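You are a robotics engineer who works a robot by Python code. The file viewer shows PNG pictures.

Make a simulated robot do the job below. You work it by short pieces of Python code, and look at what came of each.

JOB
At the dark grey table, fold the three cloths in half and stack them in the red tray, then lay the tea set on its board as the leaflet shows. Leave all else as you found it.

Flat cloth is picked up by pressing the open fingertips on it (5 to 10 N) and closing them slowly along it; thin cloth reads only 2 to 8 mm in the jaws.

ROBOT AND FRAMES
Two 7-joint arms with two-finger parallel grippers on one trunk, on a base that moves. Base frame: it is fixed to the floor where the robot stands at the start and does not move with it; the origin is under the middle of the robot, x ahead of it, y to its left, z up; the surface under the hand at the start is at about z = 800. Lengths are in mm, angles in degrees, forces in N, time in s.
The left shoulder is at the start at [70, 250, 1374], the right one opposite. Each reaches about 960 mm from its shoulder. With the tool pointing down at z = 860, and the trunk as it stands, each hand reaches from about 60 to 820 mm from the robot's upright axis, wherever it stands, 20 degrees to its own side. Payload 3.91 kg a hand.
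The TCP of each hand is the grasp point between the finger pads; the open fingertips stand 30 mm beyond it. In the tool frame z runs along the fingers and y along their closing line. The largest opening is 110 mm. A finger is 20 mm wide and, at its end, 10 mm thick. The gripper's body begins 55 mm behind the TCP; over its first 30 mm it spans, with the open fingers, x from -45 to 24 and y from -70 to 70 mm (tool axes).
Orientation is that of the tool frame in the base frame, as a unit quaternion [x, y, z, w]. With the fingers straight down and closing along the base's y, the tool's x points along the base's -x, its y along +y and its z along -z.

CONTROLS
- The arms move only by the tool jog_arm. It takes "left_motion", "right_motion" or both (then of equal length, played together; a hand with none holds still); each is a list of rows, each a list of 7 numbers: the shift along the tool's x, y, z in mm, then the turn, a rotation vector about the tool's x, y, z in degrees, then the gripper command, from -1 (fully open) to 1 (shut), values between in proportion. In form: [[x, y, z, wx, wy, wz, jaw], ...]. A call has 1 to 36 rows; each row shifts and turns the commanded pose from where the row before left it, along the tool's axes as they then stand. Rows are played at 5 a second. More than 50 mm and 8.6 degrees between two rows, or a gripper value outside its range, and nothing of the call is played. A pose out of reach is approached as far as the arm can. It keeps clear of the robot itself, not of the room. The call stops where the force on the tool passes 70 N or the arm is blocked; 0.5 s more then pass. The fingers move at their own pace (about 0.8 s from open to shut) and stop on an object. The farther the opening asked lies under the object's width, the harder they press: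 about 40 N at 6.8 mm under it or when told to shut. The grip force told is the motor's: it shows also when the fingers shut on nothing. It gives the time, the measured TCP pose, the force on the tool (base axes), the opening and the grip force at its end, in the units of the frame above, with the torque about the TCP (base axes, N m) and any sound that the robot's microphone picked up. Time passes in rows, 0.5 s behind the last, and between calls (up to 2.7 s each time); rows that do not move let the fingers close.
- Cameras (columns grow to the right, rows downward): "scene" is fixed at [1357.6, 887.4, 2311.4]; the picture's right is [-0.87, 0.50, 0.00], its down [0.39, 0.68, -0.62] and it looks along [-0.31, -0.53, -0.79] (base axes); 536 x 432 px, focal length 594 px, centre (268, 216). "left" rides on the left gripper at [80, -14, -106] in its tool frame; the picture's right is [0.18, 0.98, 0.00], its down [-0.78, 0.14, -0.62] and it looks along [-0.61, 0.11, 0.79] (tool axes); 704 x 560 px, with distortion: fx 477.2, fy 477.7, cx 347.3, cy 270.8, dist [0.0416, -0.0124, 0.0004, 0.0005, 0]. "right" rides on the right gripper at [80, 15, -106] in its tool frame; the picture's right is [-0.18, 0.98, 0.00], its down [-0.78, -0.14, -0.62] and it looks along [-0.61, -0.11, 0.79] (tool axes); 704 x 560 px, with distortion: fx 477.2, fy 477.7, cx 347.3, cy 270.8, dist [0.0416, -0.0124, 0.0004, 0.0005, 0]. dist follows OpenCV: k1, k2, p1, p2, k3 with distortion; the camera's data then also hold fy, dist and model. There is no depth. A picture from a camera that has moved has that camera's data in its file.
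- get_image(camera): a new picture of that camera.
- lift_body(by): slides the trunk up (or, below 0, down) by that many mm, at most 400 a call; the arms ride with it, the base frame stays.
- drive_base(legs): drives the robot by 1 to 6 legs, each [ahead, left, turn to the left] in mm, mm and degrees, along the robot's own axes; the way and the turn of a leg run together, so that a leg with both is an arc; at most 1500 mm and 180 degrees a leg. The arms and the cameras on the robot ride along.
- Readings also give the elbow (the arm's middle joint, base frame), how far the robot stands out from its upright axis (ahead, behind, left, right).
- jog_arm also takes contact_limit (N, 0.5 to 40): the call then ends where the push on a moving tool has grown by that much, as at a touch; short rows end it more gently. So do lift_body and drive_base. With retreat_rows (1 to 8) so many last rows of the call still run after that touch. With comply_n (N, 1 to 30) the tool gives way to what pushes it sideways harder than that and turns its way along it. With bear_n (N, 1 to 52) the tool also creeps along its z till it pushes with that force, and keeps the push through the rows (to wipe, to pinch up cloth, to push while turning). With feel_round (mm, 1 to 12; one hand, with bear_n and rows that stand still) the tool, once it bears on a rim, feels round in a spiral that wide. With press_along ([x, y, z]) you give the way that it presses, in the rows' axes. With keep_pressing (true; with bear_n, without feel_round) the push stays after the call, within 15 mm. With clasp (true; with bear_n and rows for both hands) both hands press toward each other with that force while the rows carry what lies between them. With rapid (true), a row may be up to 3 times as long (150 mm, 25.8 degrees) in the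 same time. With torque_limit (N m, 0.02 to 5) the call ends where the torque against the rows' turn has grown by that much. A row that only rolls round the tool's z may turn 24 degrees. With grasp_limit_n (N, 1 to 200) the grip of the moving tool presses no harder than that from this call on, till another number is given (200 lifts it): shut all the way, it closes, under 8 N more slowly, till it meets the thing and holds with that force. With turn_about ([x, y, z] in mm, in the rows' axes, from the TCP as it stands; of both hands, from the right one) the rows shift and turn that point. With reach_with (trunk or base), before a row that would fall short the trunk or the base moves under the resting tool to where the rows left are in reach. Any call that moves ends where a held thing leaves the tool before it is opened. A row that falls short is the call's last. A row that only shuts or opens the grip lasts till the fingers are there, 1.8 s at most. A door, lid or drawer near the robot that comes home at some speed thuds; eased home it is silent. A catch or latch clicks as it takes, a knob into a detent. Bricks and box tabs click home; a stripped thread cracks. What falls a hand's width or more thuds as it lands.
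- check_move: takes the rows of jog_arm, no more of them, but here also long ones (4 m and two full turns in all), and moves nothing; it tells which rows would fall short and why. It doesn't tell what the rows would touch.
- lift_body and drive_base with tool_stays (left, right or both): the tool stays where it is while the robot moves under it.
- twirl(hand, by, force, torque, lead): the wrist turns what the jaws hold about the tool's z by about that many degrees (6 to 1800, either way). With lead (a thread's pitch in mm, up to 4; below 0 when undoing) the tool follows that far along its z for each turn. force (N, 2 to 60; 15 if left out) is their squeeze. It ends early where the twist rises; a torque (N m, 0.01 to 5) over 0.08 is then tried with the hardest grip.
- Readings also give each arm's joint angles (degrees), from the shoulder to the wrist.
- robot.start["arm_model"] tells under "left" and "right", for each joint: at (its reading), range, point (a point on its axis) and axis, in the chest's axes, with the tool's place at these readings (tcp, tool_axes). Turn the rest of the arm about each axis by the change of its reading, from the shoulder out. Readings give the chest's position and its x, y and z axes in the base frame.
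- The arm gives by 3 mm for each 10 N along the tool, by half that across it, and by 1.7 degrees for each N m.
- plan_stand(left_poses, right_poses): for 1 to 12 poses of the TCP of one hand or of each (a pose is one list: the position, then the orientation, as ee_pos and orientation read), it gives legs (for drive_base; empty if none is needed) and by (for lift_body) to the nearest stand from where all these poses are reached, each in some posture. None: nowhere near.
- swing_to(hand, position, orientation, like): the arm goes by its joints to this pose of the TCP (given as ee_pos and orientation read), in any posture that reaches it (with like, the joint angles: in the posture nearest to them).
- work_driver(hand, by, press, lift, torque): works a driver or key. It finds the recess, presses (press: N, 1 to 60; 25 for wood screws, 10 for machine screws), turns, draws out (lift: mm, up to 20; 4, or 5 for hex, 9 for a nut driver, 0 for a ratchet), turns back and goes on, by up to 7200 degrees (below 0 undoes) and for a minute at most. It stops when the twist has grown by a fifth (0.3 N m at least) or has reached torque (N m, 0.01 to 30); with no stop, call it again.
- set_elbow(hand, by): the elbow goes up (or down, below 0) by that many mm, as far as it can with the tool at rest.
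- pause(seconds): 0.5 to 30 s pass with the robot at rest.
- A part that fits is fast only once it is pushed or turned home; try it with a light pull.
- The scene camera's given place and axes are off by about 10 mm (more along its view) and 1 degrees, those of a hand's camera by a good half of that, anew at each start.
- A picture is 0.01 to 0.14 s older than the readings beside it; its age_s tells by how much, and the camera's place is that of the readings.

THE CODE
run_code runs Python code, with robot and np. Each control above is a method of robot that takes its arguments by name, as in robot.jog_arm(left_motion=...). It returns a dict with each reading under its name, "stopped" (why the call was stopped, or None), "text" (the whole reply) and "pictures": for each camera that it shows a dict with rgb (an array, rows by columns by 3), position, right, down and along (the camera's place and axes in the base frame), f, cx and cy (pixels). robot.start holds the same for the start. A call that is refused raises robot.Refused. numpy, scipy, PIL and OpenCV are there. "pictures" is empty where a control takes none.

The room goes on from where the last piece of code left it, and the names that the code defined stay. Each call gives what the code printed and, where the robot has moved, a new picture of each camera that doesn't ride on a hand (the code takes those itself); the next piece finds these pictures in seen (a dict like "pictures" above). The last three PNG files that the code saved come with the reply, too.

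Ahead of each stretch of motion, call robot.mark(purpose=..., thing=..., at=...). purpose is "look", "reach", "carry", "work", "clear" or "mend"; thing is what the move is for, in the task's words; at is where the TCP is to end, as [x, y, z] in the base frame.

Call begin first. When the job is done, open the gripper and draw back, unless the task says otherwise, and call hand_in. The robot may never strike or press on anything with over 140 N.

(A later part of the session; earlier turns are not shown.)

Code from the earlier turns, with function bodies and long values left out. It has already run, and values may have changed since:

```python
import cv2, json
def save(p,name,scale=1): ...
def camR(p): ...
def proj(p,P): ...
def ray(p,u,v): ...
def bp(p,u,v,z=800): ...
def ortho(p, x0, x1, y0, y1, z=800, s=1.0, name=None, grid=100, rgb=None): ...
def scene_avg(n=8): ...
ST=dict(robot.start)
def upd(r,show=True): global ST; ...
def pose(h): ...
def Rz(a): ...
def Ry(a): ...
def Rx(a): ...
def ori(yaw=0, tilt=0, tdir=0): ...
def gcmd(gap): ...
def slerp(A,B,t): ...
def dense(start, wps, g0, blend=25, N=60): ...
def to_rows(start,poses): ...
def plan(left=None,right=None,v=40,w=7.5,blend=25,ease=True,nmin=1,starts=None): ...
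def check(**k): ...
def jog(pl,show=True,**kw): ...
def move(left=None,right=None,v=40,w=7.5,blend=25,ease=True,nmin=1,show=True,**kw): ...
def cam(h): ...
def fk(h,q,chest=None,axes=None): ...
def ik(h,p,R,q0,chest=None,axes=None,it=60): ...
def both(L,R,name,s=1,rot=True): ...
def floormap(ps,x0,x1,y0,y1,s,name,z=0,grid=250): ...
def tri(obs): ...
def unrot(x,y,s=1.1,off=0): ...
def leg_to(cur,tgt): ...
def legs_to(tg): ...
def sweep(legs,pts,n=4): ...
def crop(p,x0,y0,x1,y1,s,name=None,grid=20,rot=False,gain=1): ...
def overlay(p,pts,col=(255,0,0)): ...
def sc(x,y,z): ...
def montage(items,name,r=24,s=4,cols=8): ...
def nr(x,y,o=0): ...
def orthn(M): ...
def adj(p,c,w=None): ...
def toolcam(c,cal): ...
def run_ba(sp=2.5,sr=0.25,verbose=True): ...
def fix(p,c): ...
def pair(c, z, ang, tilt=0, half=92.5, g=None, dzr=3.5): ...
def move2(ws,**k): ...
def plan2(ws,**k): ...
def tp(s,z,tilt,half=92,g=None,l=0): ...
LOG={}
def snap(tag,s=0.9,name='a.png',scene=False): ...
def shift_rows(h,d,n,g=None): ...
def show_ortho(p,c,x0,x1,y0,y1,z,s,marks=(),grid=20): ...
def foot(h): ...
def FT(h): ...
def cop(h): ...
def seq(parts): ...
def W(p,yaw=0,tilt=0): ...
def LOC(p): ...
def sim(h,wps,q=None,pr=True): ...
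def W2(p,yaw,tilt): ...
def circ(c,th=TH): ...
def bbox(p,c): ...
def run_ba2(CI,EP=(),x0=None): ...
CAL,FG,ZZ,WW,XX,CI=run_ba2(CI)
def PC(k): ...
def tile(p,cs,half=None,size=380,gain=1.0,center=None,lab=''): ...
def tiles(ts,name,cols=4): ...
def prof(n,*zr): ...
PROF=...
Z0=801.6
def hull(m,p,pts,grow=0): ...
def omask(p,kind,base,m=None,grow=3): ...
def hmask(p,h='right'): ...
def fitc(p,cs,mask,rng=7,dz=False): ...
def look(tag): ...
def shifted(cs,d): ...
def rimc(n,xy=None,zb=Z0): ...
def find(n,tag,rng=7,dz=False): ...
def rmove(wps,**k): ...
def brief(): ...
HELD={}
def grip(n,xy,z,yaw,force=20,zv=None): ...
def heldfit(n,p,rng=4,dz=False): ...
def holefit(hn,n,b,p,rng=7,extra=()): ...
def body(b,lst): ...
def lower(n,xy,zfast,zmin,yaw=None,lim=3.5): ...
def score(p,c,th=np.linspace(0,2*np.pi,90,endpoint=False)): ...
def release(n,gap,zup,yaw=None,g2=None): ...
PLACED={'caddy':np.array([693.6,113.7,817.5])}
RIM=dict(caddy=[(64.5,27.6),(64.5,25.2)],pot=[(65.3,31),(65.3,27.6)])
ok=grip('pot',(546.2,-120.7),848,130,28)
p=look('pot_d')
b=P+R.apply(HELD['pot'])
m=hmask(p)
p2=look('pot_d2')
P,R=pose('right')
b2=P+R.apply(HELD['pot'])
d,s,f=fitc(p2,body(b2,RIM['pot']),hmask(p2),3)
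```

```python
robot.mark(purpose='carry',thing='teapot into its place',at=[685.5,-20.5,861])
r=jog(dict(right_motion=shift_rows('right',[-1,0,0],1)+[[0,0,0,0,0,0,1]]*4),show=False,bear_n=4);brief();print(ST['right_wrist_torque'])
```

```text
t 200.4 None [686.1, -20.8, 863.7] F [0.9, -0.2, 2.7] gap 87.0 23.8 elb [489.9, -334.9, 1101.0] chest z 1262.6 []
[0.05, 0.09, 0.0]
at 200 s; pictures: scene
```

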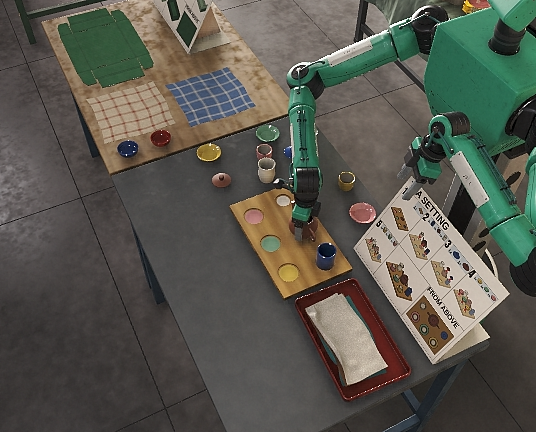

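```python
release('pot',108,945)
p=look('pot_r');b=np.array([685.8,-20.2,818.0]);d,s,f=fitc(p,body(b,RIM['pot']),hmask(p),5);print('pot rim',(b+d).round(1),s,f);PLACED['pot']=b+d
t1=tile(p,body(b+d,RIM['pot']+[(28,46.8)]),size=600,half=352,center=(352,280))
x,y=CI['jug'][:2]+[3.5,0.5]
robot.mark(purpose='reach',thing='white jug',at=[x,y,855])
r=rmove([([x+5,-200,952],ori(100),gcmd(85)),([x,y,940],ori(87),gcmd(78))],blend=40,show=False);brief()
p=look('jug_h');b0=np.array([*CI['jug'][:2],Z0+1.5]);m=hmask(p)
for ro in (27.5,28,28.5):
  for ri in (23.5,24.5,25.5):
    d,s,f=fitc(p,body(b0,[(70.2,ro),(70.2,ri)]),m,6);print(ro,ri,d.round(1),s,end=' | ')
d,s,f=fitc(p,body(b0,[(70.2,28)]),m,6);print(d)
tiles([t1,tile(p,body(b0+d,[(70.2,28),(30,29)]),size=600)],'a.png',2)
```

```text
t 202.5 None [686.0, -21.0, 943.3] F [-0.2, -0.1, 0.0] gap 107.9 0.0 elb [500.1, -344.9, 1134.1] chest z 1262.6 []
pot rim [687.4 -20.7 818. ] 0.89 1.0
t 205.2 None [668.4, -276.6, 940.2] F [-0.1, -0.2, 0.2] gap 78.9 0.1 elb [375.2, -506.0, 1156.0] chest z 1263.0 []
27.5 23.5 [3.1 0.1 0. ] 0.73 | 27.5 24.5 [3.  0.1 0. ] 0.76 | 27.5 25.5 [4.3 1.3 0. ] 0.79 | 28 23.5 [3.4 0.7 0. ] 0.73 | 28 24.5 [3.2 0.7 0. ] 0.75 | 28 25.5 [3.2 0.9 0. ] 0.81 | 28.5 23.5 [ 2.8 -1.5  0. ] 0.79 | 28.5 24.5 [ 2.8 -0.9  0. ] 0.76 | 28.5 25.5 [3.  1.4 0. ] 0.78 | [3.2 0.8 0. ]
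at 205 s; pictures: scene, a.png
```

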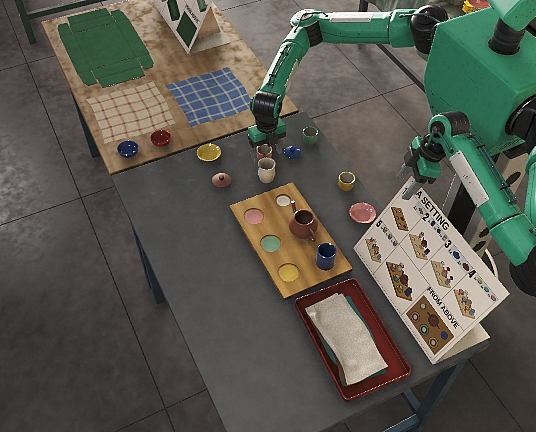

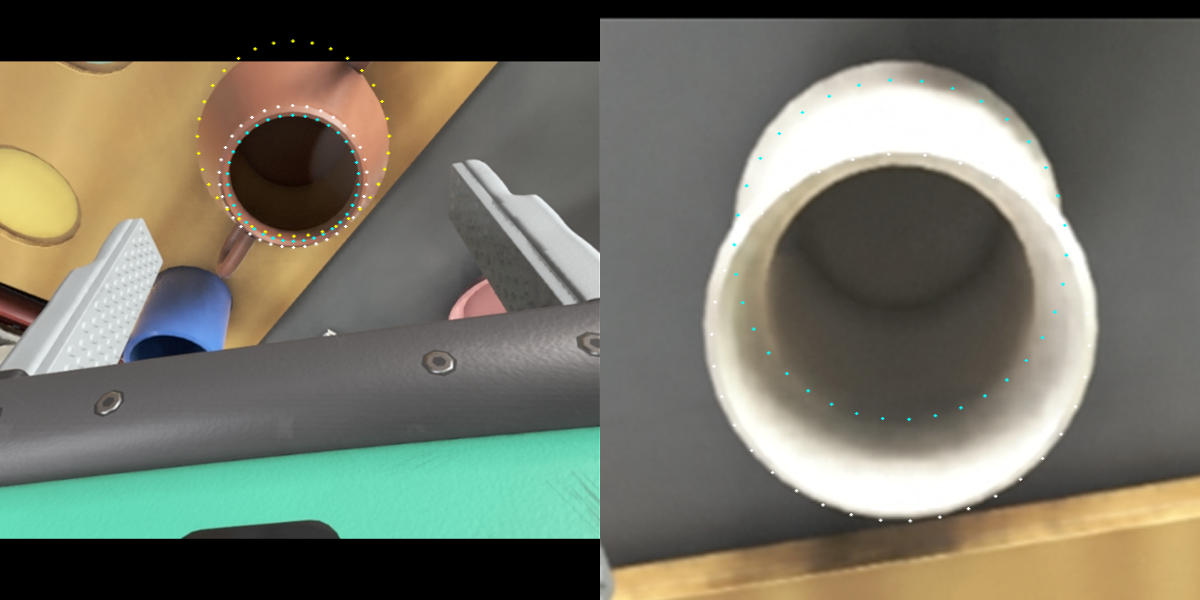

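```python
PROF['jug']=[(0,22),(23,29.5),(70.2,28.4)];RIM['jug']=[(70.2,28.4)]
ok=grip('jug',(669.1,-277.7),850,87,20)
if ok and 48<ST['right_finger_gap']<64:
    hx,hy=CI['hwhite'][:2]+[4.2,0.3]
    robot.mark(purpose='carry',thing='white jug to the white hollow',at=[hx,hy,864])
    P=pose('right')[0]
    r=rmove([([P[0],P[1],915],None),([hx,hy,915],None)],blend=25,v=30,show=False);brief()
    p=look('jug_o');P,R=pose('right');b=P+R.apply(HELD['jug']);m=hmask(p)
    d,s,f=fitc(p,body(b,RIM['jug']),m,2);print('rim',(b+d-P).round(1),s,f)
    d1,s,f=fitc(p,body(b,[(23,29.5)]),m,2);print('belly',(b+d1-P).round(1),s,f)
    c2=holefit('hwhite','jug',b,p)
    tiles([tile(p,body(b,RIM['jug']+[(23,29.5)])+c2,size=800,half=220,center=(352,180))],'a.png',1)
```

```text
t 207.8 None [668.9, -277.1, 850.6] F [-0.1, -0.5, 0.3] gap 57.4 13.5 elb [373.8, -491.1, 1120.0] chest z 1263.0 []
t 210.0 None [678.2, -154.0, 916.0] F [0.1, -0.1, -0.7] gap 57.1 19.5 elb [436.1, -435.9, 1122.0] chest z 1262.8 []
rim [  1.2   1.1 -47.5] 0.94 0.22
belly [  0.6  -0.7 -47.5] 0.5 0.72
hole hwhite offset [ 4.  -1.8  0. ] 1.01 0.5
at 210 s; pictures: scene, a.png
```

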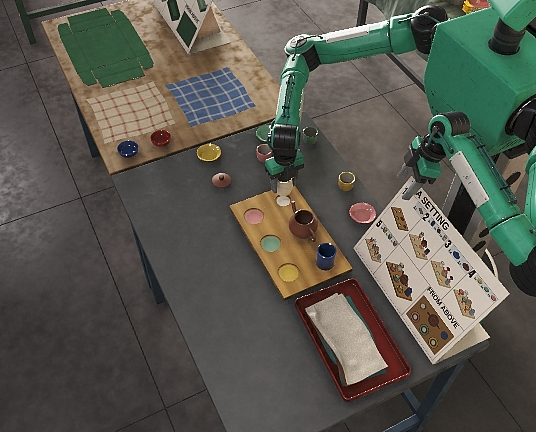

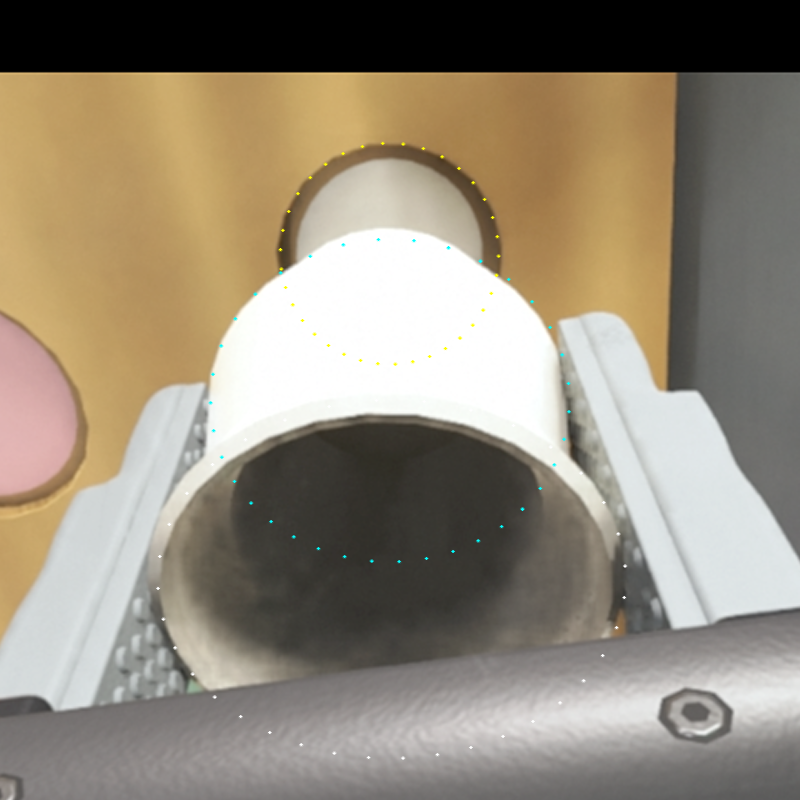

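```python
lower('jug',(677.0,-155.2),872,858,87,lim=4)
```

```text
pre [ 677.2 -155.4  871.3] [0.1, -0.1, -0.8]
t 212.7 stopped in row 6 (right hand): the force on the tool changed by as much as was asked; the commanded pose now lies on the row's line, as far along as the tool got [677.0, -155.4, 864.3] F [-0.1, 0.3, 0.0] gap 57.1 20.1 elb [429.0, -432.0, 1102.0] chest z 1262.7 ["stopped in row 6 (right hand): the force on the tool changed by as much as was asked; the commanded pose now lies on the row's line, as far along as the tool got"]
torque [0.04, 0.01, 0.0]
at 213 s; pictures: scene
```

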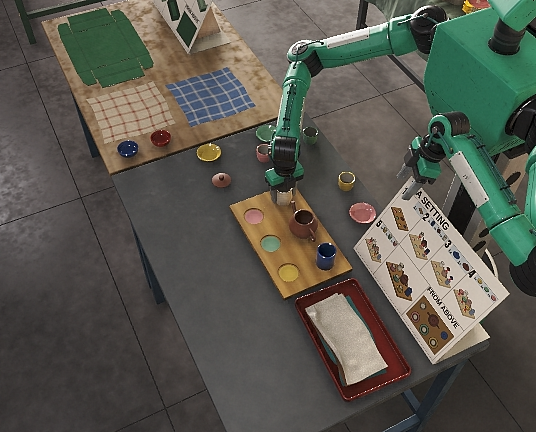

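```python
release('jug',74,940)
p=look('jug_r');b=np.array([677.9,-155.8,816.8]);d,s,f=fitc(p,body(b,RIM['jug']),hmask(p),5);print('jug rim',(b+d).round(1),s,f);PLACED['jug']=b+d
t1=tile(p,body(b+d,RIM['jug'])+c2,size=500)
x,y=CI['blid'][:2]+[2,0.3]
robot.mark(purpose='reach',thing='blue lid',at=[x,y,848])
r=rmove([([x+25,y+30,940],None,gcmd(50)),([x,y,895],None,gcmd(44))],blend=30,show=False);brief()
p=look('blid_h');b0=np.array([*CI['blid'][:2],Z0+1.5]);m=hmask(p)
for ro in (28,28.5,29,29.5):
    d,s,f=fitc(p,body(b0,[(7.7,ro)]),m,5);print(ro,d.round(1),s,f,end=' | ')
d,s,f=fitc(p,body(b0,[(7.7,29)]),m,5)
pr=[(7.7,29),(14,8),(27,7.5)]
tiles([t1,tile(p,body(b0+d,pr),size=500),tile(PC('Rb'),body([*CI['blid'][:2],Z0],pr),size=500)],'a.png',3)
```

```text
t 214.8 None [677.0, -155.6, 939.8] F [-0.1, 0.1, -0.1] gap 74.2 0.0 elb [434.9, -440.8, 1130.0] chest z 1262.7 []
jug rim [ 677.  -155.1  816.8] 0.93 1.0
t 216.8 None [532.9, -332.2, 895.9] F [-0.1, 0.2, -0.1] gap 45.2 0.1 elb [257.0, -566.0, 1177.2] chest z 1263.7 []
28 [ 1.9 -2.3  0. ] 0.77 1.0 | 28.5 [ 2.5 -1.1  0. ] 0.92 1.0 | 29 [ 2.6 -0.6  0. ] 1.04 0.99 | 29.5 [ 2.6 -0.8  0. ] 0.94 0.98 |
at 217 s; pictures: scene, a.png
```

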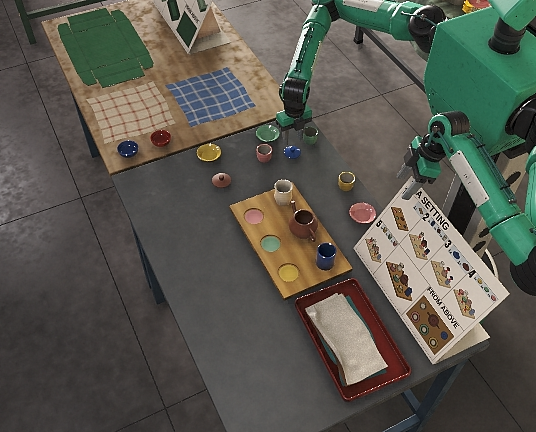

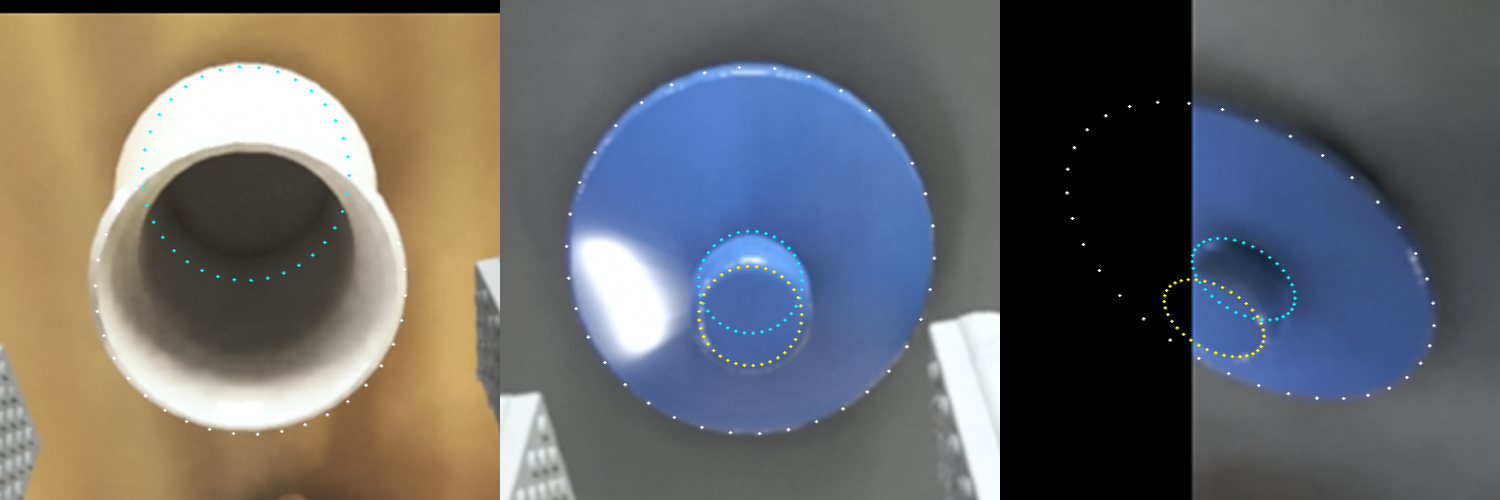

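```python
RIM['blid']=[(7.7,29)]
ok=grip('blid',(533.5,-332.8),848.8,87,15)
if ok and 10<ST['right_finger_gap']<24:
    hx,hy=PLACED['caddy'][:2]
    robot.mark(purpose='carry',thing='blue lid onto the blue caddy',at=[hx,hy,922])
    P=pose('right')[0]
    r=rmove([([P[0],P[1],900],None),([580,-200,965],None),([hx-15,hy-60,975],None),([hx,hy,968],None)],blend=40,show=False);brief()
    p=look('blid_o');P,R=pose('right');b=P+R.apply(HELD['blid']);m=hmask(p)
    d,s,f=fitc(p,body(b,RIM['blid']),m,3);print('lid',(b+d-P).round(1),s,f);b=b+d
    m=omask(p,'blid',b,m,4);d2,s,f=fitc(p,body(PLACED['caddy'],RIM['caddy']),m,3);print('caddy',(PLACED['caddy']+d2).round(1),s,f)
    tiles([tile(p,body(b,RIM['blid'])+body(PLACED['caddy']+d2,RIM['caddy']),size=800,half=170,center=(360,150))],'a.png',1)
```

```text
t 220.8 None [533.6, -333.3, 848.7] F [0.0, 0.2, 0.1] gap 16.5 12.4 elb [263.0, -560.0, 1158.0] chest z 1263.7 []
t 224.4 None [693.5, 115.2, 968.3] F [0.0, -0.4, 0.0] gap 16.5 12.3 elb [531.0, -220.0, 1132.0] chest z 1262.6 []
lid [  1.    0.1 -45.6] 1.05 0.57
caddy [693.3 113.7 817.5] 0.95 0.44
at 224 s; pictures: scene, a.png
```

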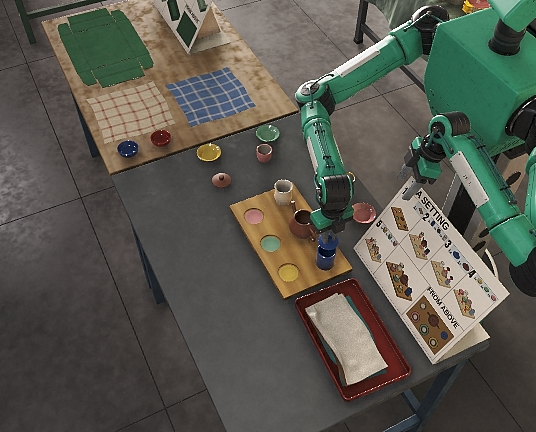

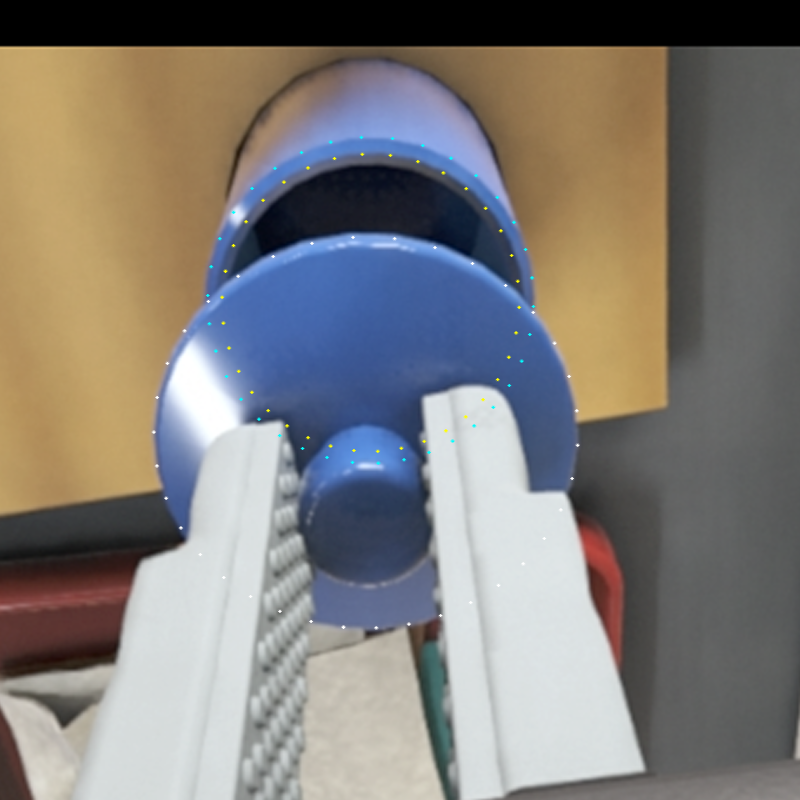

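```python
lower('blid',(692.5,113.5),933,913,87,lim=3.5)
```

```text
pre [691.7 113.7 932.9] [0.0, -0.1, -0.3]
t 227.2 stopped in row 6 (right hand): the force on the tool changed by as much as was asked; the commanded pose now lies on the row's line, as far along as the tool got [691.7, 113.7, 922.5] F [0.2, -0.1, -0.3] gap 16.5 11.9 elb [523.1, -220.0, 1109.0] chest z 1262.5 ["stopped in row 6 (right hand): the force on the tool changed by as much as was asked; the commanded pose now lies on the row's line, as far along as the tool got"]
torque [0.02, 0.03, 0.01]
at 227 s; pictures: scene
```

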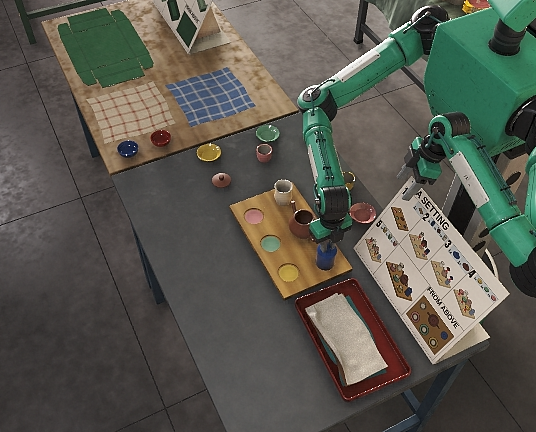

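```python
release('blid',36,965)
p=look('blid_r');b=np.array([693.3,113.7,876.9]);d,s,f=fitc(p,body(b,RIM['blid']),hmask(p),5);print('lid',(b+d).round(1),s,f)
t1=tile(p,body(b+d,RIM['blid']+[(27,7.5)])+body(PLACED['caddy'],[(64.5,27.6)]),size=500)
x,y=CI['tlid'][:2]+[4.5,-0.5]
robot.mark(purpose='reach',thing='teapot lid',at=[x,y,849])
r=rmove([([785,-260,965],None,gcmd(44)),([x,y,895],None,gcmd(44))],blend=50,show=False);brief()
p=look('tlid_h');b0=np.array([*CI['tlid'][:2],Z0+2.5]);m=hmask(p)
for ro in (31.5,32,32.5,33):
    d,s,f=fitc(p,body(b0,[(7.2,ro)]),m,7);print(ro,d.round(1),s,f,end=' | ')
d,s,f=fitc(p,body(b0,[(7.2,32.3)]),m,7)
pr=[(7.2,32.3),(14,8.5),(27,7.5)]
tiles([t1,tile(p,body(b0+d,pr),size=500),tile(PC('R1'),body([*CI['tlid'][:2],Z0],pr),size=500)],'a.png',3)
```

```text
t 228.9 None [692.6, 114.3, 964.7] F [0.2, 0.0, 0.0] gap 35.7 0.0 elb [528.9, -221.0, 1126.9] chest z 1262.6 []
lid [693.4 114.3 876.9] 1.03 0.9
t 232.2 None [807.7, -339.1, 893.8] F [0.0, -0.1, -0.1] gap 44.7 0.1 elb [447.0, -429.9, 1136.1] chest z 1262.9 []
31.5 [ 4.  -3.1  0. ] 0.79 0.94 | 32 [ 4.1 -2.6  0. ] 1.03 0.94 | 32.5 [ 4.1 -2.5  0. ] 1.02 0.94 | 33 [ 3.6 -2.   0. ] 0.8 0.93 |
at 232 s; pictures: scene, a.png
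```

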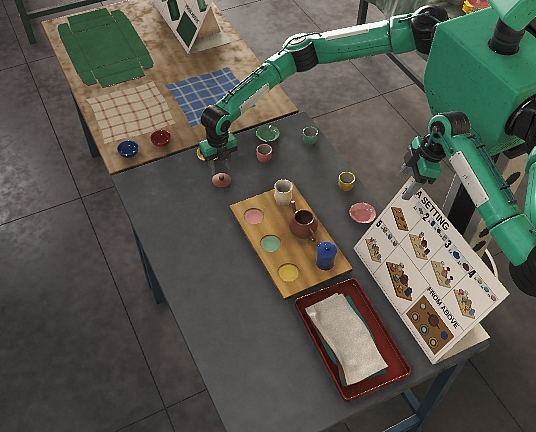

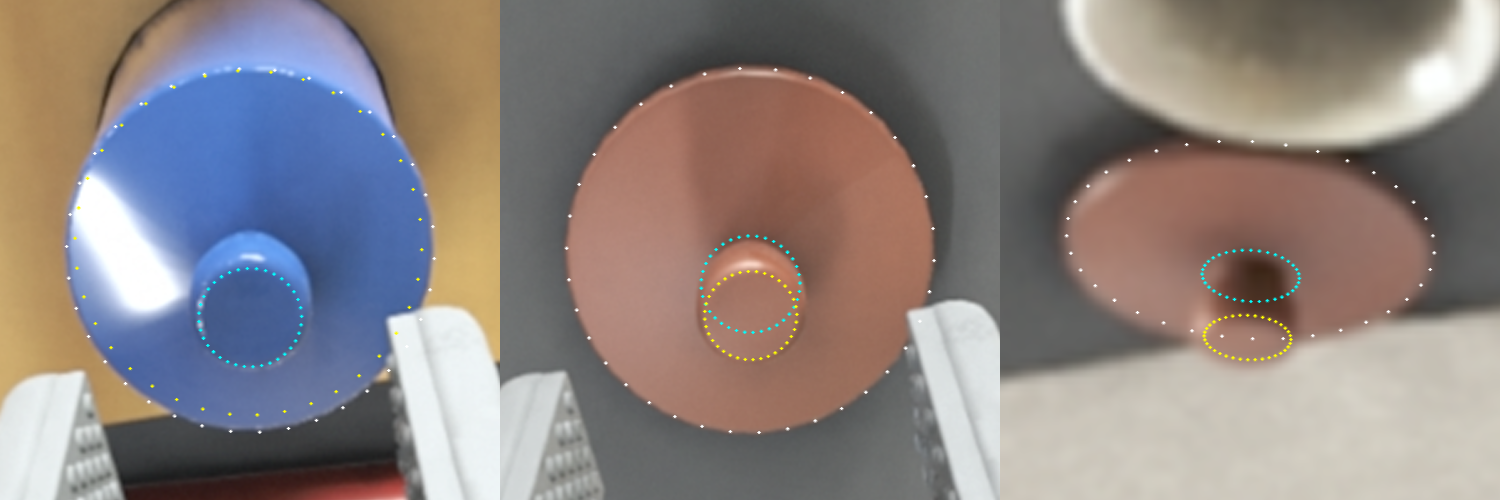

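```python
RIM['tlid']=[(7.2,32.3)]
ok=grip('tlid',(807.1,-339.0),849.6,87,15);HELD['tlid']=pose('right')[1].inv().apply([1,0,804.1-pose('right')[0][2]])
if ok and 10<ST['right_finger_gap']<24:
    hx,hy=PLACED['pot'][:2]-[1,0]
    robot.mark(purpose='carry',thing='teapot lid onto the teapot',at=[hx,hy,923])
    P=pose('right')[0]
    r=rmove([([P[0],P[1],900],None),([775,-210,972],None),([hx,hy,972],None)],blend=40,show=False);brief()
    p=look('tlid_o');P,R=pose('right');b=P+R.apply(HELD['tlid']);m=hmask(p)
    d,s,f=fitc(p,body(b,RIM['tlid']),m,3);print('lid',(b+d-P).round(1),s,f);b=b+d
    m=omask(p,'tlid',b,m,4);d2,s,f=fitc(p,body(PLACED['pot'],RIM['pot']),m,3);print('pot',(PLACED['pot']+d2).round(1),s,f)
    tiles([tile(p,body(b,RIM['tlid'])+body(PLACED['pot']+d2,RIM['pot']),size=800,half=170,center=(360,150))],'a.png',1)
```

```text
t 235.5 None [807.5, -338.8, 849.8] F [-0.3, -0.2, 0.7] gap 16.5 11.6 elb [451.1, -417.1, 1120.9] chest z 1262.5 []
t 239.5 None [685.1, -20.6, 971.4] F [0.1, 0.4, -0.4] gap 16.5 12.0 elb [499.0, -342.0, 1128.9] chest z 1262.4 []
lid [  1.6   0.3 -45.7] 0.86 0.59
pot [687.7 -20.8 818. ] 0.78 0.38
at 240 s; pictures: scene, a.png
```

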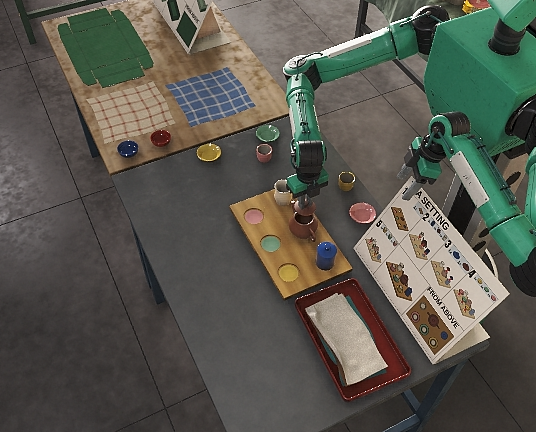

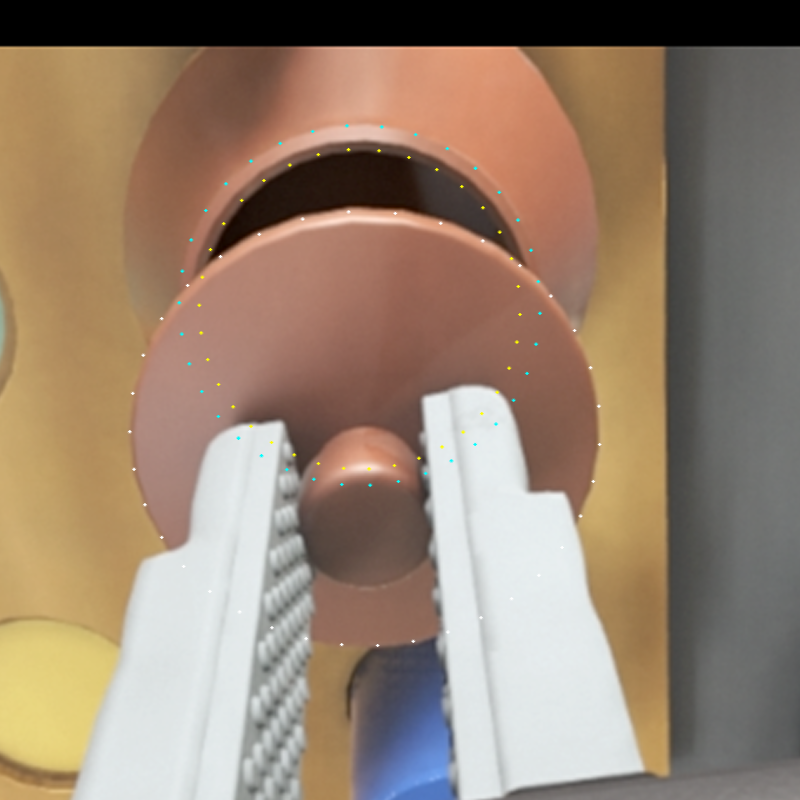

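```python
lower('tlid',(686.0,-20.9),934,914,87,lim=3.5)
```

```text
pre [685.7 -21.3 934.4] [0.2, 0.3, -0.3]
t 242.5 stopped in row 7 (right hand): the force on the tool changed by as much as was asked; the commanded pose now lies on the row's line, as far along as the tool got [686.3, -21.4, 924.0] F [0.2, 0.0, -0.5] gap 16.5 12.0 elb [490.9, -339.0, 1107.0] chest z 1262.3 ["stopped in row 7 (right hand): the force on the tool changed by as much as was asked; the commanded pose now lies on the row's line, as far along as the tool got"]
torque [0.0, 0.03, 0.0]
at 243 s; pictures: scene
```

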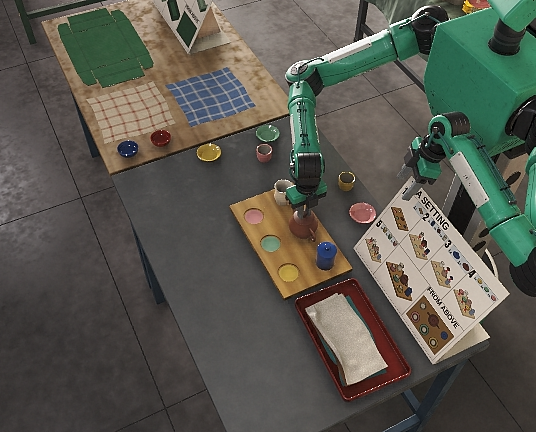

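```python
release('tlid',36,966)
p=look('tlid_r');b=np.array([687.3,-21,878.3]);d,s,f=fitc(p,body(b,RIM['tlid']),hmask(p),5);print('lid',(b+d).round(1),s,f)
t1=tile(p,body(b+d,RIM['tlid']+[(27,7.5)])+body(PLACED['pot'],[(28,46.8)]),size=500)
x,y=CI['ysau'][:2]+[3,-2]
robot.mark(purpose='reach',thing='yellow saucer',at=[x,y,841])
r=rmove([([765,-300,966],None,gcmd(90)),([x,y,905],None,gcmd(104))],blend=60,show=False);brief()
p=look('ysau_h');b0=np.array([*CI['ysau'][:2],Z0+2.5]);m=hmask(p)
for ro in (41,41.5,42,42.5):
    d,s,f=fitc(p,body(b0,[(16.8,ro)]),m,7);print(ro,d.round(1),s,f,end=' | ')
d,s,f=fitc(p,body(b0,[(16.8,42)]),m,7)
pr=[(16.8,42),(4,24)]
tiles([t1,tile(p,body(b0+d,pr),size=500),cv2.resize(p['rgb'],(500,500))],'a.png',3)
```

```text
t 244.1 None [685.6, -21.6, 966.1] F [-0.1, 0.0, -0.1] gap 35.4 0.1 elb [498.0, -341.0, 1124.0] chest z 1262.3 []
lid [686.2 -20.9 878.3] 0.59 0.83
t 247.7 None [792.2, -466.6, 903.0] F [0.0, -0.1, -0.2] gap 104.4 0.2 elb [420.1, -465.7, 1151.0] chest z 1262.6 []
41 [ 1.6 -0.8  0. ] 0.93 0.95 | 41.5 [ 1.5 -1.9  0. ] 1.09 0.9 | 42 [ 1.4 -1.4  0. ] 1.14 0.9 | 42.5 [ 1.6 -1.5  0. ] 1.13 0.88 |
at 248 s; pictures: scene, a.png
```

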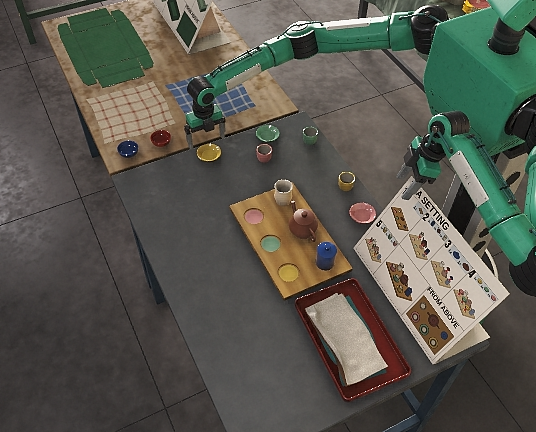

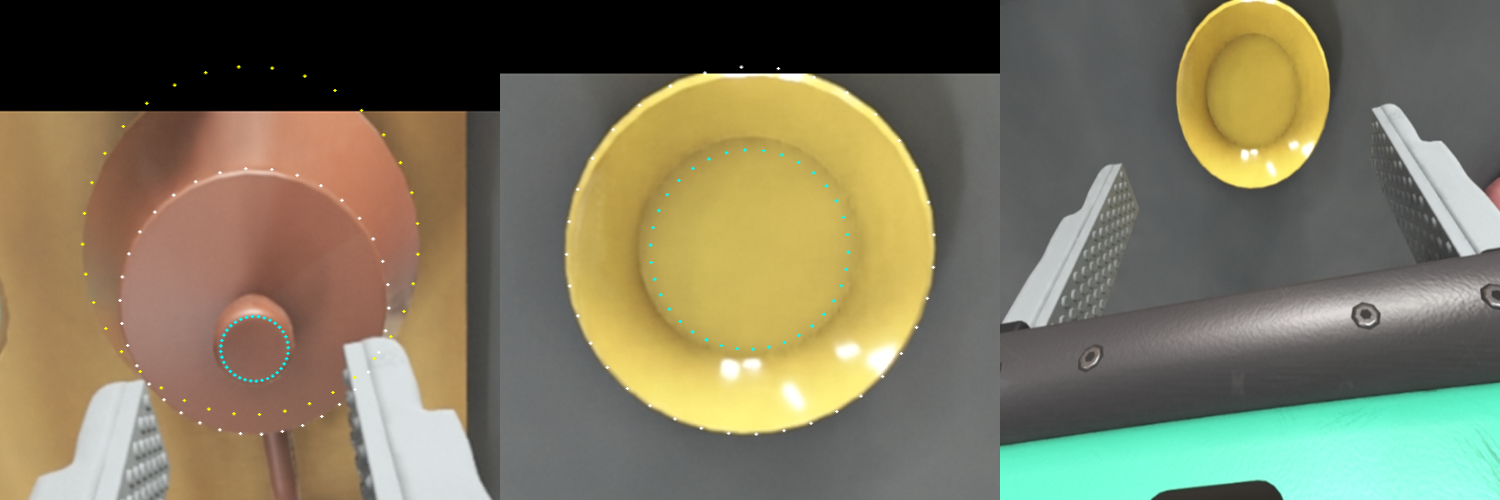

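```python
RIM['sau']=[(16.8,42.1)]
hx,hy=CI['hyellow'][:2]+[4,0]
wp=[([790,-462,905],None),([808,-250,915],None),([808,0,912],None),([hx,hy,900],None)]
c=robot.check_move(**plan(right=[([788.3,-467,841],None)]+wp+[([hx,hy,850],None),([hx,hy,930],None)],v=48));print(c['text'])
if 'every row' in c['text']:
  ok=grip('ysau',(788.3,-467.0),841,87,12);HELD['ysau']=pose('right')[1].inv().apply([1,0,804.1-pose('right')[0][2]])
  if ok and 76<ST['right_finger_gap']<90:
    robot.mark(purpose='carry',thing='yellow saucer to the yellow hollow',at=[hx,hy,855])
    r=rmove(wp,blend=40,v=36,show=False);brief()
    p=look('ysau_o');P,R=pose('right');b=P+R.apply(HELD['ysau']);m=hmask(p)
    d,s,f=fitc(p,body(b,RIM['sau']),m,3);print('saucer',(b+d-P).round(1),s,f);b=b+d
    c2=holefit('hyellow','ysau',b,p)
    tiles([tile(p,body(b,RIM['sau']+[(4,26)])+c2,size=800,half=220,center=(360,170))],'a.png',1)
```

```text
every row is in reach
t 250.9 None [788.2, -467.4, 840.7] F [0.0, 0.2, 0.0] gap 83.2 9.2 elb [426.1, -448.1, 1124.0] chest z 1262.5 []
t 255.8 None [802.8, 90.9, 897.8] F [-0.1, 0.1, -0.5] gap 83.2 9.4 elb [530.0, -162.1, 1127.1] chest z 1262.5 []
saucer [  1.1   0.2 -36.6] 1.07 0.78
hole hyellow offset [ 6.5 -0.2  0. ] 0.8 0.18
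at 256 s; pictures: scene, a.png
```

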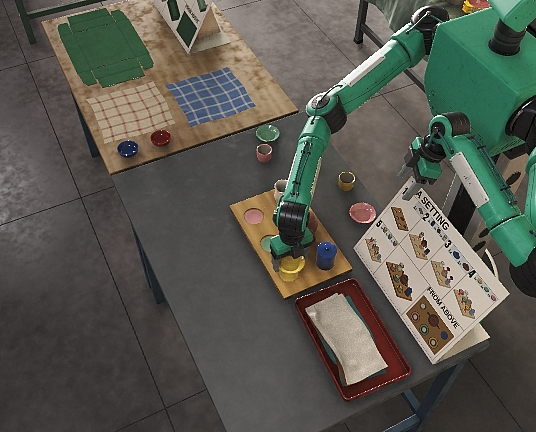

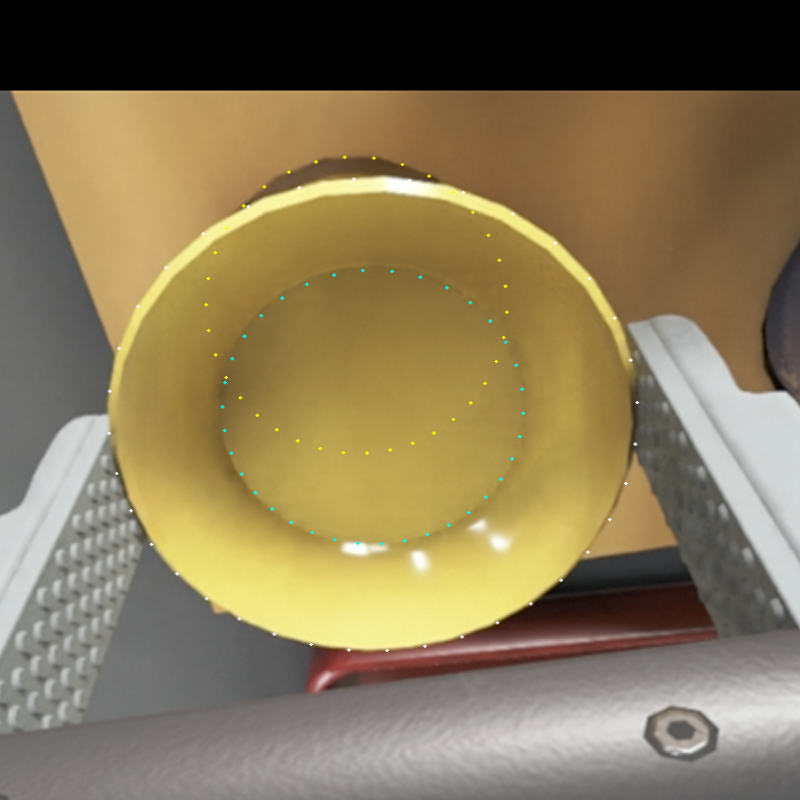

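```python
lower('ysau',(805.3,90.2),863,848,87,lim=3.5)
```

```text
pre [805.5  90.1 863.5] [0.2, 0.2, -0.6]
t 258.3 stopped in row 6 (right hand): the force on the tool changed by as much as was asked; the commanded pose now lies on the row's line, as far along as the tool got [805.0, 90.0, 854.3] F [0.2, 0.3, 1.1] gap 83.2 9.7 elb [521.8, -148.1, 1109.1] chest z 1262.5 ["stopped in row 6 (right hand): the force on the tool changed by as much as was asked; the commanded pose now lies on the row's line, as far along as the tool got"]
torque [0.0, 0.05, -0.01]
at 258 s; pictures: scene
```

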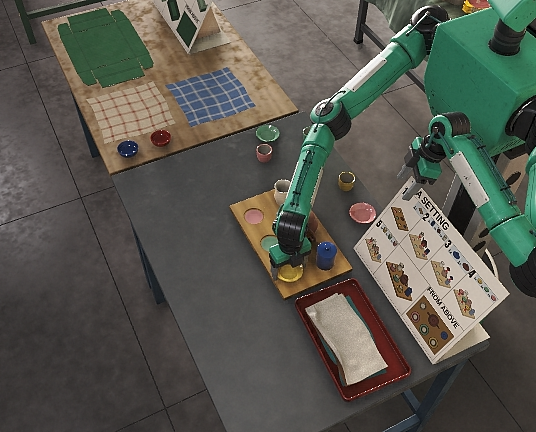

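```python
release('ysau',98,915)
p=look('ysau_r');b=np.array([806.2,90.2,817.7]);d,s,f=fitc(p,body(b,RIM['sau']),hmask(p),5);print('saucer',(b+d).round(1),s,f);PLACED['ysau']=b+d
t1=tile(p,body(b+d,RIM['sau']+[(4,26)]),size=500)
x,y=CI['gsau'][:2]+[1,-1]
robot.mark(purpose='reach',thing='green saucer',at=[x,y,840])
r=rmove([([795,0,962],None,gcmd(102)),([630,-350,962],None,gcmd(104)),([x,y,900],None,gcmd(104))],blend=50,v=45,show=False);brief()
p=look('gsau_h');b0=np.array([*CI['gsau'][:2],Z0+1.5]);m=hmask(p)
d,s,f=fitc(p,body(b0,RIM['sau']),m,7);print(b0+d,s,f);bg=b0+d
tiles([t1,tile(p,body(b0+d,RIM['sau']+[(4,26)]),size=500)],'a.png',2)
```

```text
t 260.0 None [804.6, 90.3, 915.0] F [0.1, 0.0, 0.1] gap 98.3 0.1 elb [530.9, -165.0, 1130.0] chest z 1262.5 []
saucer [806.   89.4 817.7] 1.05 0.92
t 264.2 None [567.7, -450.4, 899.5] F [0.0, 0.0, 0.1] gap 104.1 0.0 elb [229.1, -576.0, 1191.8] chest z 1263.0 []
[ 565.78478965 -449.67467241  803.1       ] 1.14 0.95
at 264 s; pictures: scene, a.png
```

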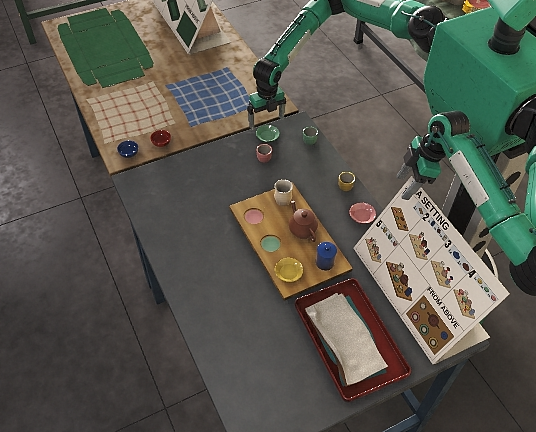

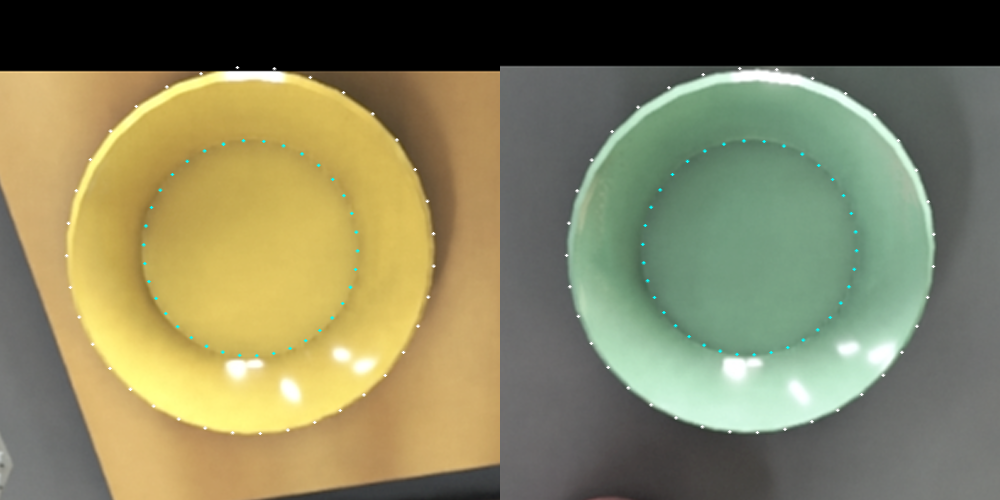

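```python
hx,hy=CI['hgreen'][:2]+[4,0]
wp=[([570,-447,905],None),([770,-300,915],ori(102)),([805,-120,915],ori(118)),([hx,hy,912],ori(125))]
c=robot.check_move(**plan(right=[([564.9,-449.8,841],None)]+wp+[([hx,hy,850],None),([hx,hy,930],None)],v=48));print(c['text'])
if 'every row' in c['text']:
  ok=grip('gsau',(564.9,-449.8),840.3,87,12);HELD['gsau']=pose('right')[1].inv().apply([1,0,803.3-pose('right')[0][2]])
  if ok and 76<ST['right_finger_gap']<90:
    robot.mark(purpose='carry',thing='green saucer to the green hollow',at=[hx,hy,855])
    r=rmove(wp,blend=40,v=36,show=False);brief()
    p=look('gsau_o');P,R=pose('right');b=P+R.apply(HELD['gsau']);m=hmask(p)
    d,s,f=fitc(p,body(b,RIM['sau']),m,3);print('saucer',(b+d-P).round(1),s,f);b=b+d
    c2=holefit('hgreen','gsau',b,p)
    tiles([tile(p,body(b,RIM['sau']+[(4,26)])+c2,size=700,half=220,center=(360,170))],'a.png',1)
```

```text
every row is in reach
t 267.2 None [564.6, -450.0, 840.9] F [-0.4, 0.6, 0.7] gap 83.2 9.9 elb [239.0, -568.9, 1169.0] chest z 1263.0 []
t 271.9 None [800.0, -28.1, 911.1] F [-0.3, 0.1, -0.6] gap 83.2 10.0 elb [518.9, -276.2, 1123.1] chest z 1262.3 []
saucer [  0.2   0.8 -37.6] 0.91 0.78
hole hgreen offset [ 5.1 -1.3  0. ] 0.91 0.26
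at 272 s; pictures: scene, a.png
```

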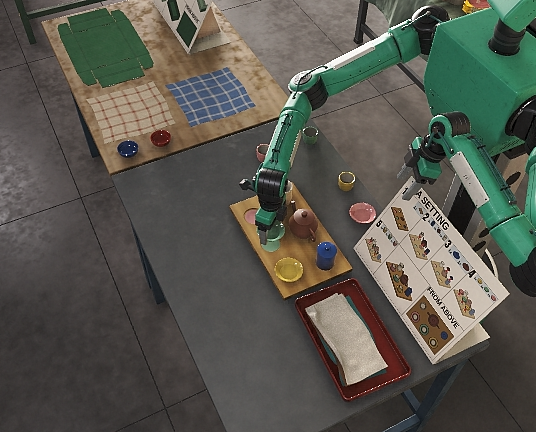

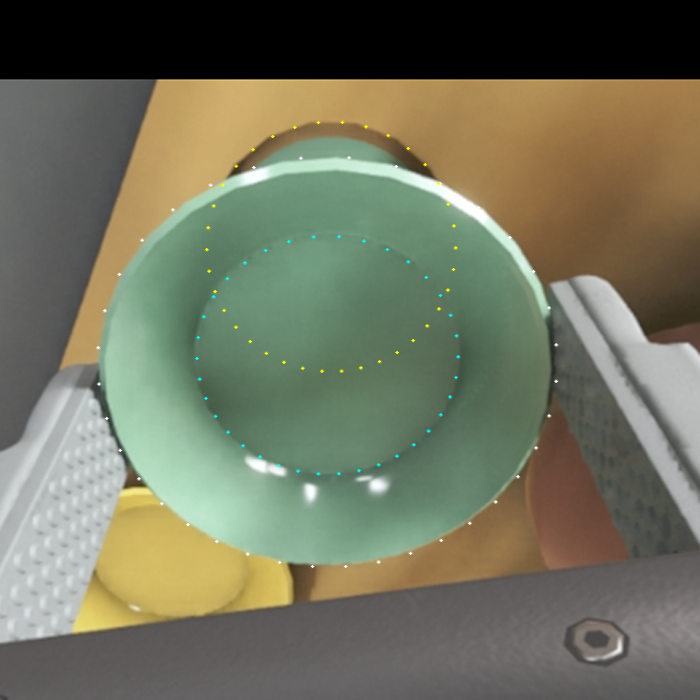

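```python
lower('gsau',(799.5,-28.8),863,848,125,lim=3.5)
```

```text
pre [799.3 -28.4 863.3] [-0.2, 0.2, -0.4]
t 274.8 stopped in row 5 (right hand): the force on the tool changed by as much as was asked; the commanded pose now lies on the row's line, as far along as the tool got [799.2, -28.5, 856.4] F [0.1, 0.2, 0.0] gap 83.2 9.6 elb [513.1, -264.0, 1103.0] chest z 1262.7 ["stopped in row 5 (right hand): the force on the tool changed by as much as was asked; the commanded pose now lies on the row's line, as far along as the tool got"]
torque [-0.01, -0.01, 0.0]
at 275 s; pictures: scene
```

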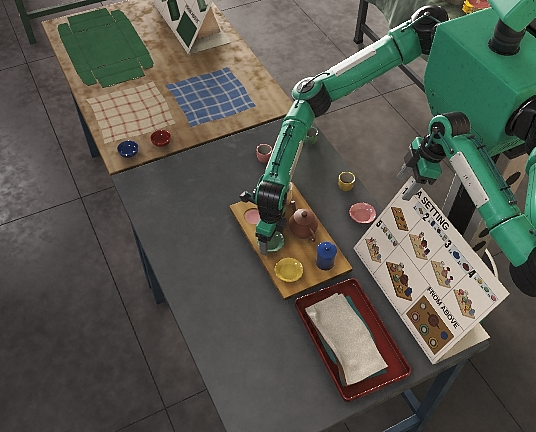

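```python
release('gsau',97,920)
p=look('gsau_r');b=np.array([799.6,-27.8,818.8]);d,s,f=fitc(p,body(b,RIM['sau']),hmask(p),5);print('saucer',(b+d).round(1),s,f);PLACED['gsau']=b+d
t1=tile(p,body(b+d,RIM['sau']+[(4,26)]),size=500)
x,y=CI['psau'][:2]+[2,0]
wp=[([795,-30,965],ori(122),gcmd(100)),([520,-10,965],ori(90),gcmd(104)),([x,y,900],ori(87),gcmd(104))]
c=robot.check_move(**plan(right=wp+[([x,y,840],None)]));print(c['text']);sim('right',wp)
if 'every row' in c['text']:
    robot.mark(purpose='reach',thing='pink saucer',at=[x,y,840])
    r=rmove(wp,blend=30,v=36,show=False,);brief()
    p=look('psau_h');b0=np.array([*CI['psau'][:2],Z0+1.5]);m=hmask(p)
    d,s,f=fitc(p,body(b0,RIM['sau']),m,7);print(b0+d,s,f);bg=b0+d
    tiles([t1,tile(p,body(b0+d,RIM['sau']+[(4,26)]),size=500),cv2.resize(p['rgb'],(500,500))],'a.png',3)
```

```text
t 276.4 None [799.2, -28.8, 920.0] F [0.0, 0.1, -0.2] gap 97.1 0.0 elb [520.0, -278.0, 1128.1] chest z 1262.7 []
saucer [799.6 -28.1 818.8] 1.05 0.93
every row is in reach
right [  51.   24.  -79.  120.   56. -101.   -1.] 0.2 elbow local [ 363. -393. 1032.]
t 279.3 None [482.3, 14.9, 900.5] F [0.0, -0.1, -0.1] gap 103.2 0.1 elb [456.0, -354.1, 1057.7] chest z 1262.5 []
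[484.51818488  15.5494605  803.1       ] 1.12 1.0
at 279 s; pictures: scene, a.png
```

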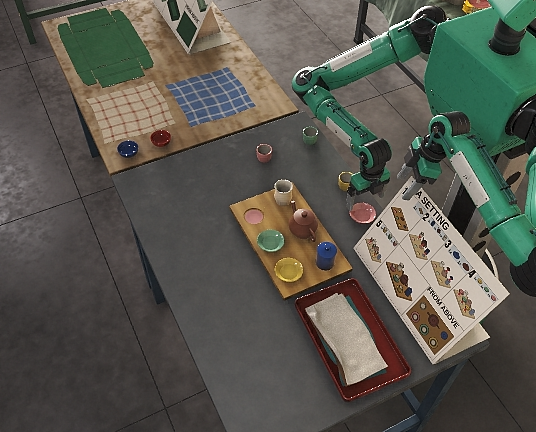

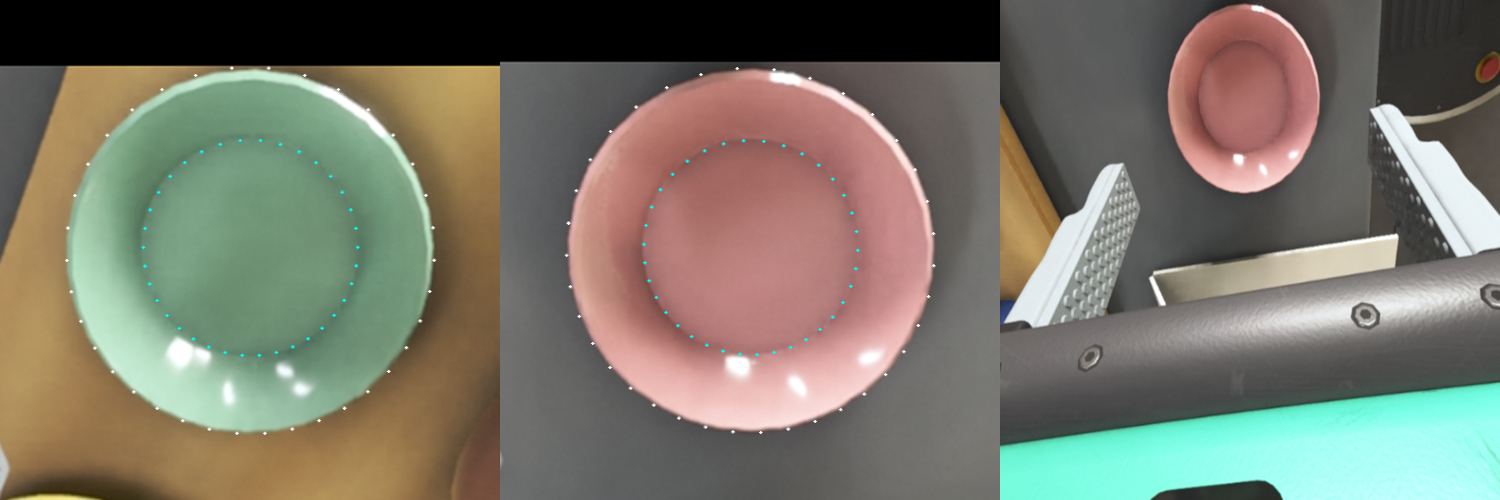

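```python
hx,hy=CI['hpink'][:2]+[4,-1]
wp=[([486,10,900],None),([560,-45,968],None),([770,-135,968],None),([hx,hy,912],None)]
ok=grip('psau',(483.6,15.4),840.3,87,12);HELD['psau']=pose('right')[1].inv().apply([1,0,803.3-pose('right')[0][2]])
if ok and 76<ST['right_finger_gap']<90:
    robot.mark(purpose='carry',thing='pink saucer to the pink hollow',at=[hx,hy,855])
    r=rmove(wp,blend=25,v=36,show=False);brief()
    p=look('psau_o');P,R=pose('right');b=P+R.apply(HELD['psau']);m=hmask(p)
    d,s,f=fitc(p,body(b,RIM['sau']),m,3);print('saucer',(b+d-P).round(1),s,f);b=b+d
    c2=holefit('hpink','psau',b,p)
    tiles([tile(p,body(b,RIM['sau']+[(4,26)])+c2,size=700,half=220,center=(360,170))],'a.png',1)
```

```text
t 282.5 None [483.3, 15.2, 840.9] F [-0.8, -1.8, 2.0] gap 83.2 10.0 elb [440.0, -353.0, 1036.1] chest z 1262.5 []
t 285.8 None [792.8, -144.2, 913.0] F [0.0, -0.1, -0.4] gap 83.2 10.8 elb [490.1, -362.0, 1130.1] chest z 1263.3 []
saucer [  0.7   1.1 -37.6] 0.83 0.78
hole hpink offset [ 4.7 -1.1  0. ] 0.99 0.31
at 286 s; pictures: scene, a.png
```

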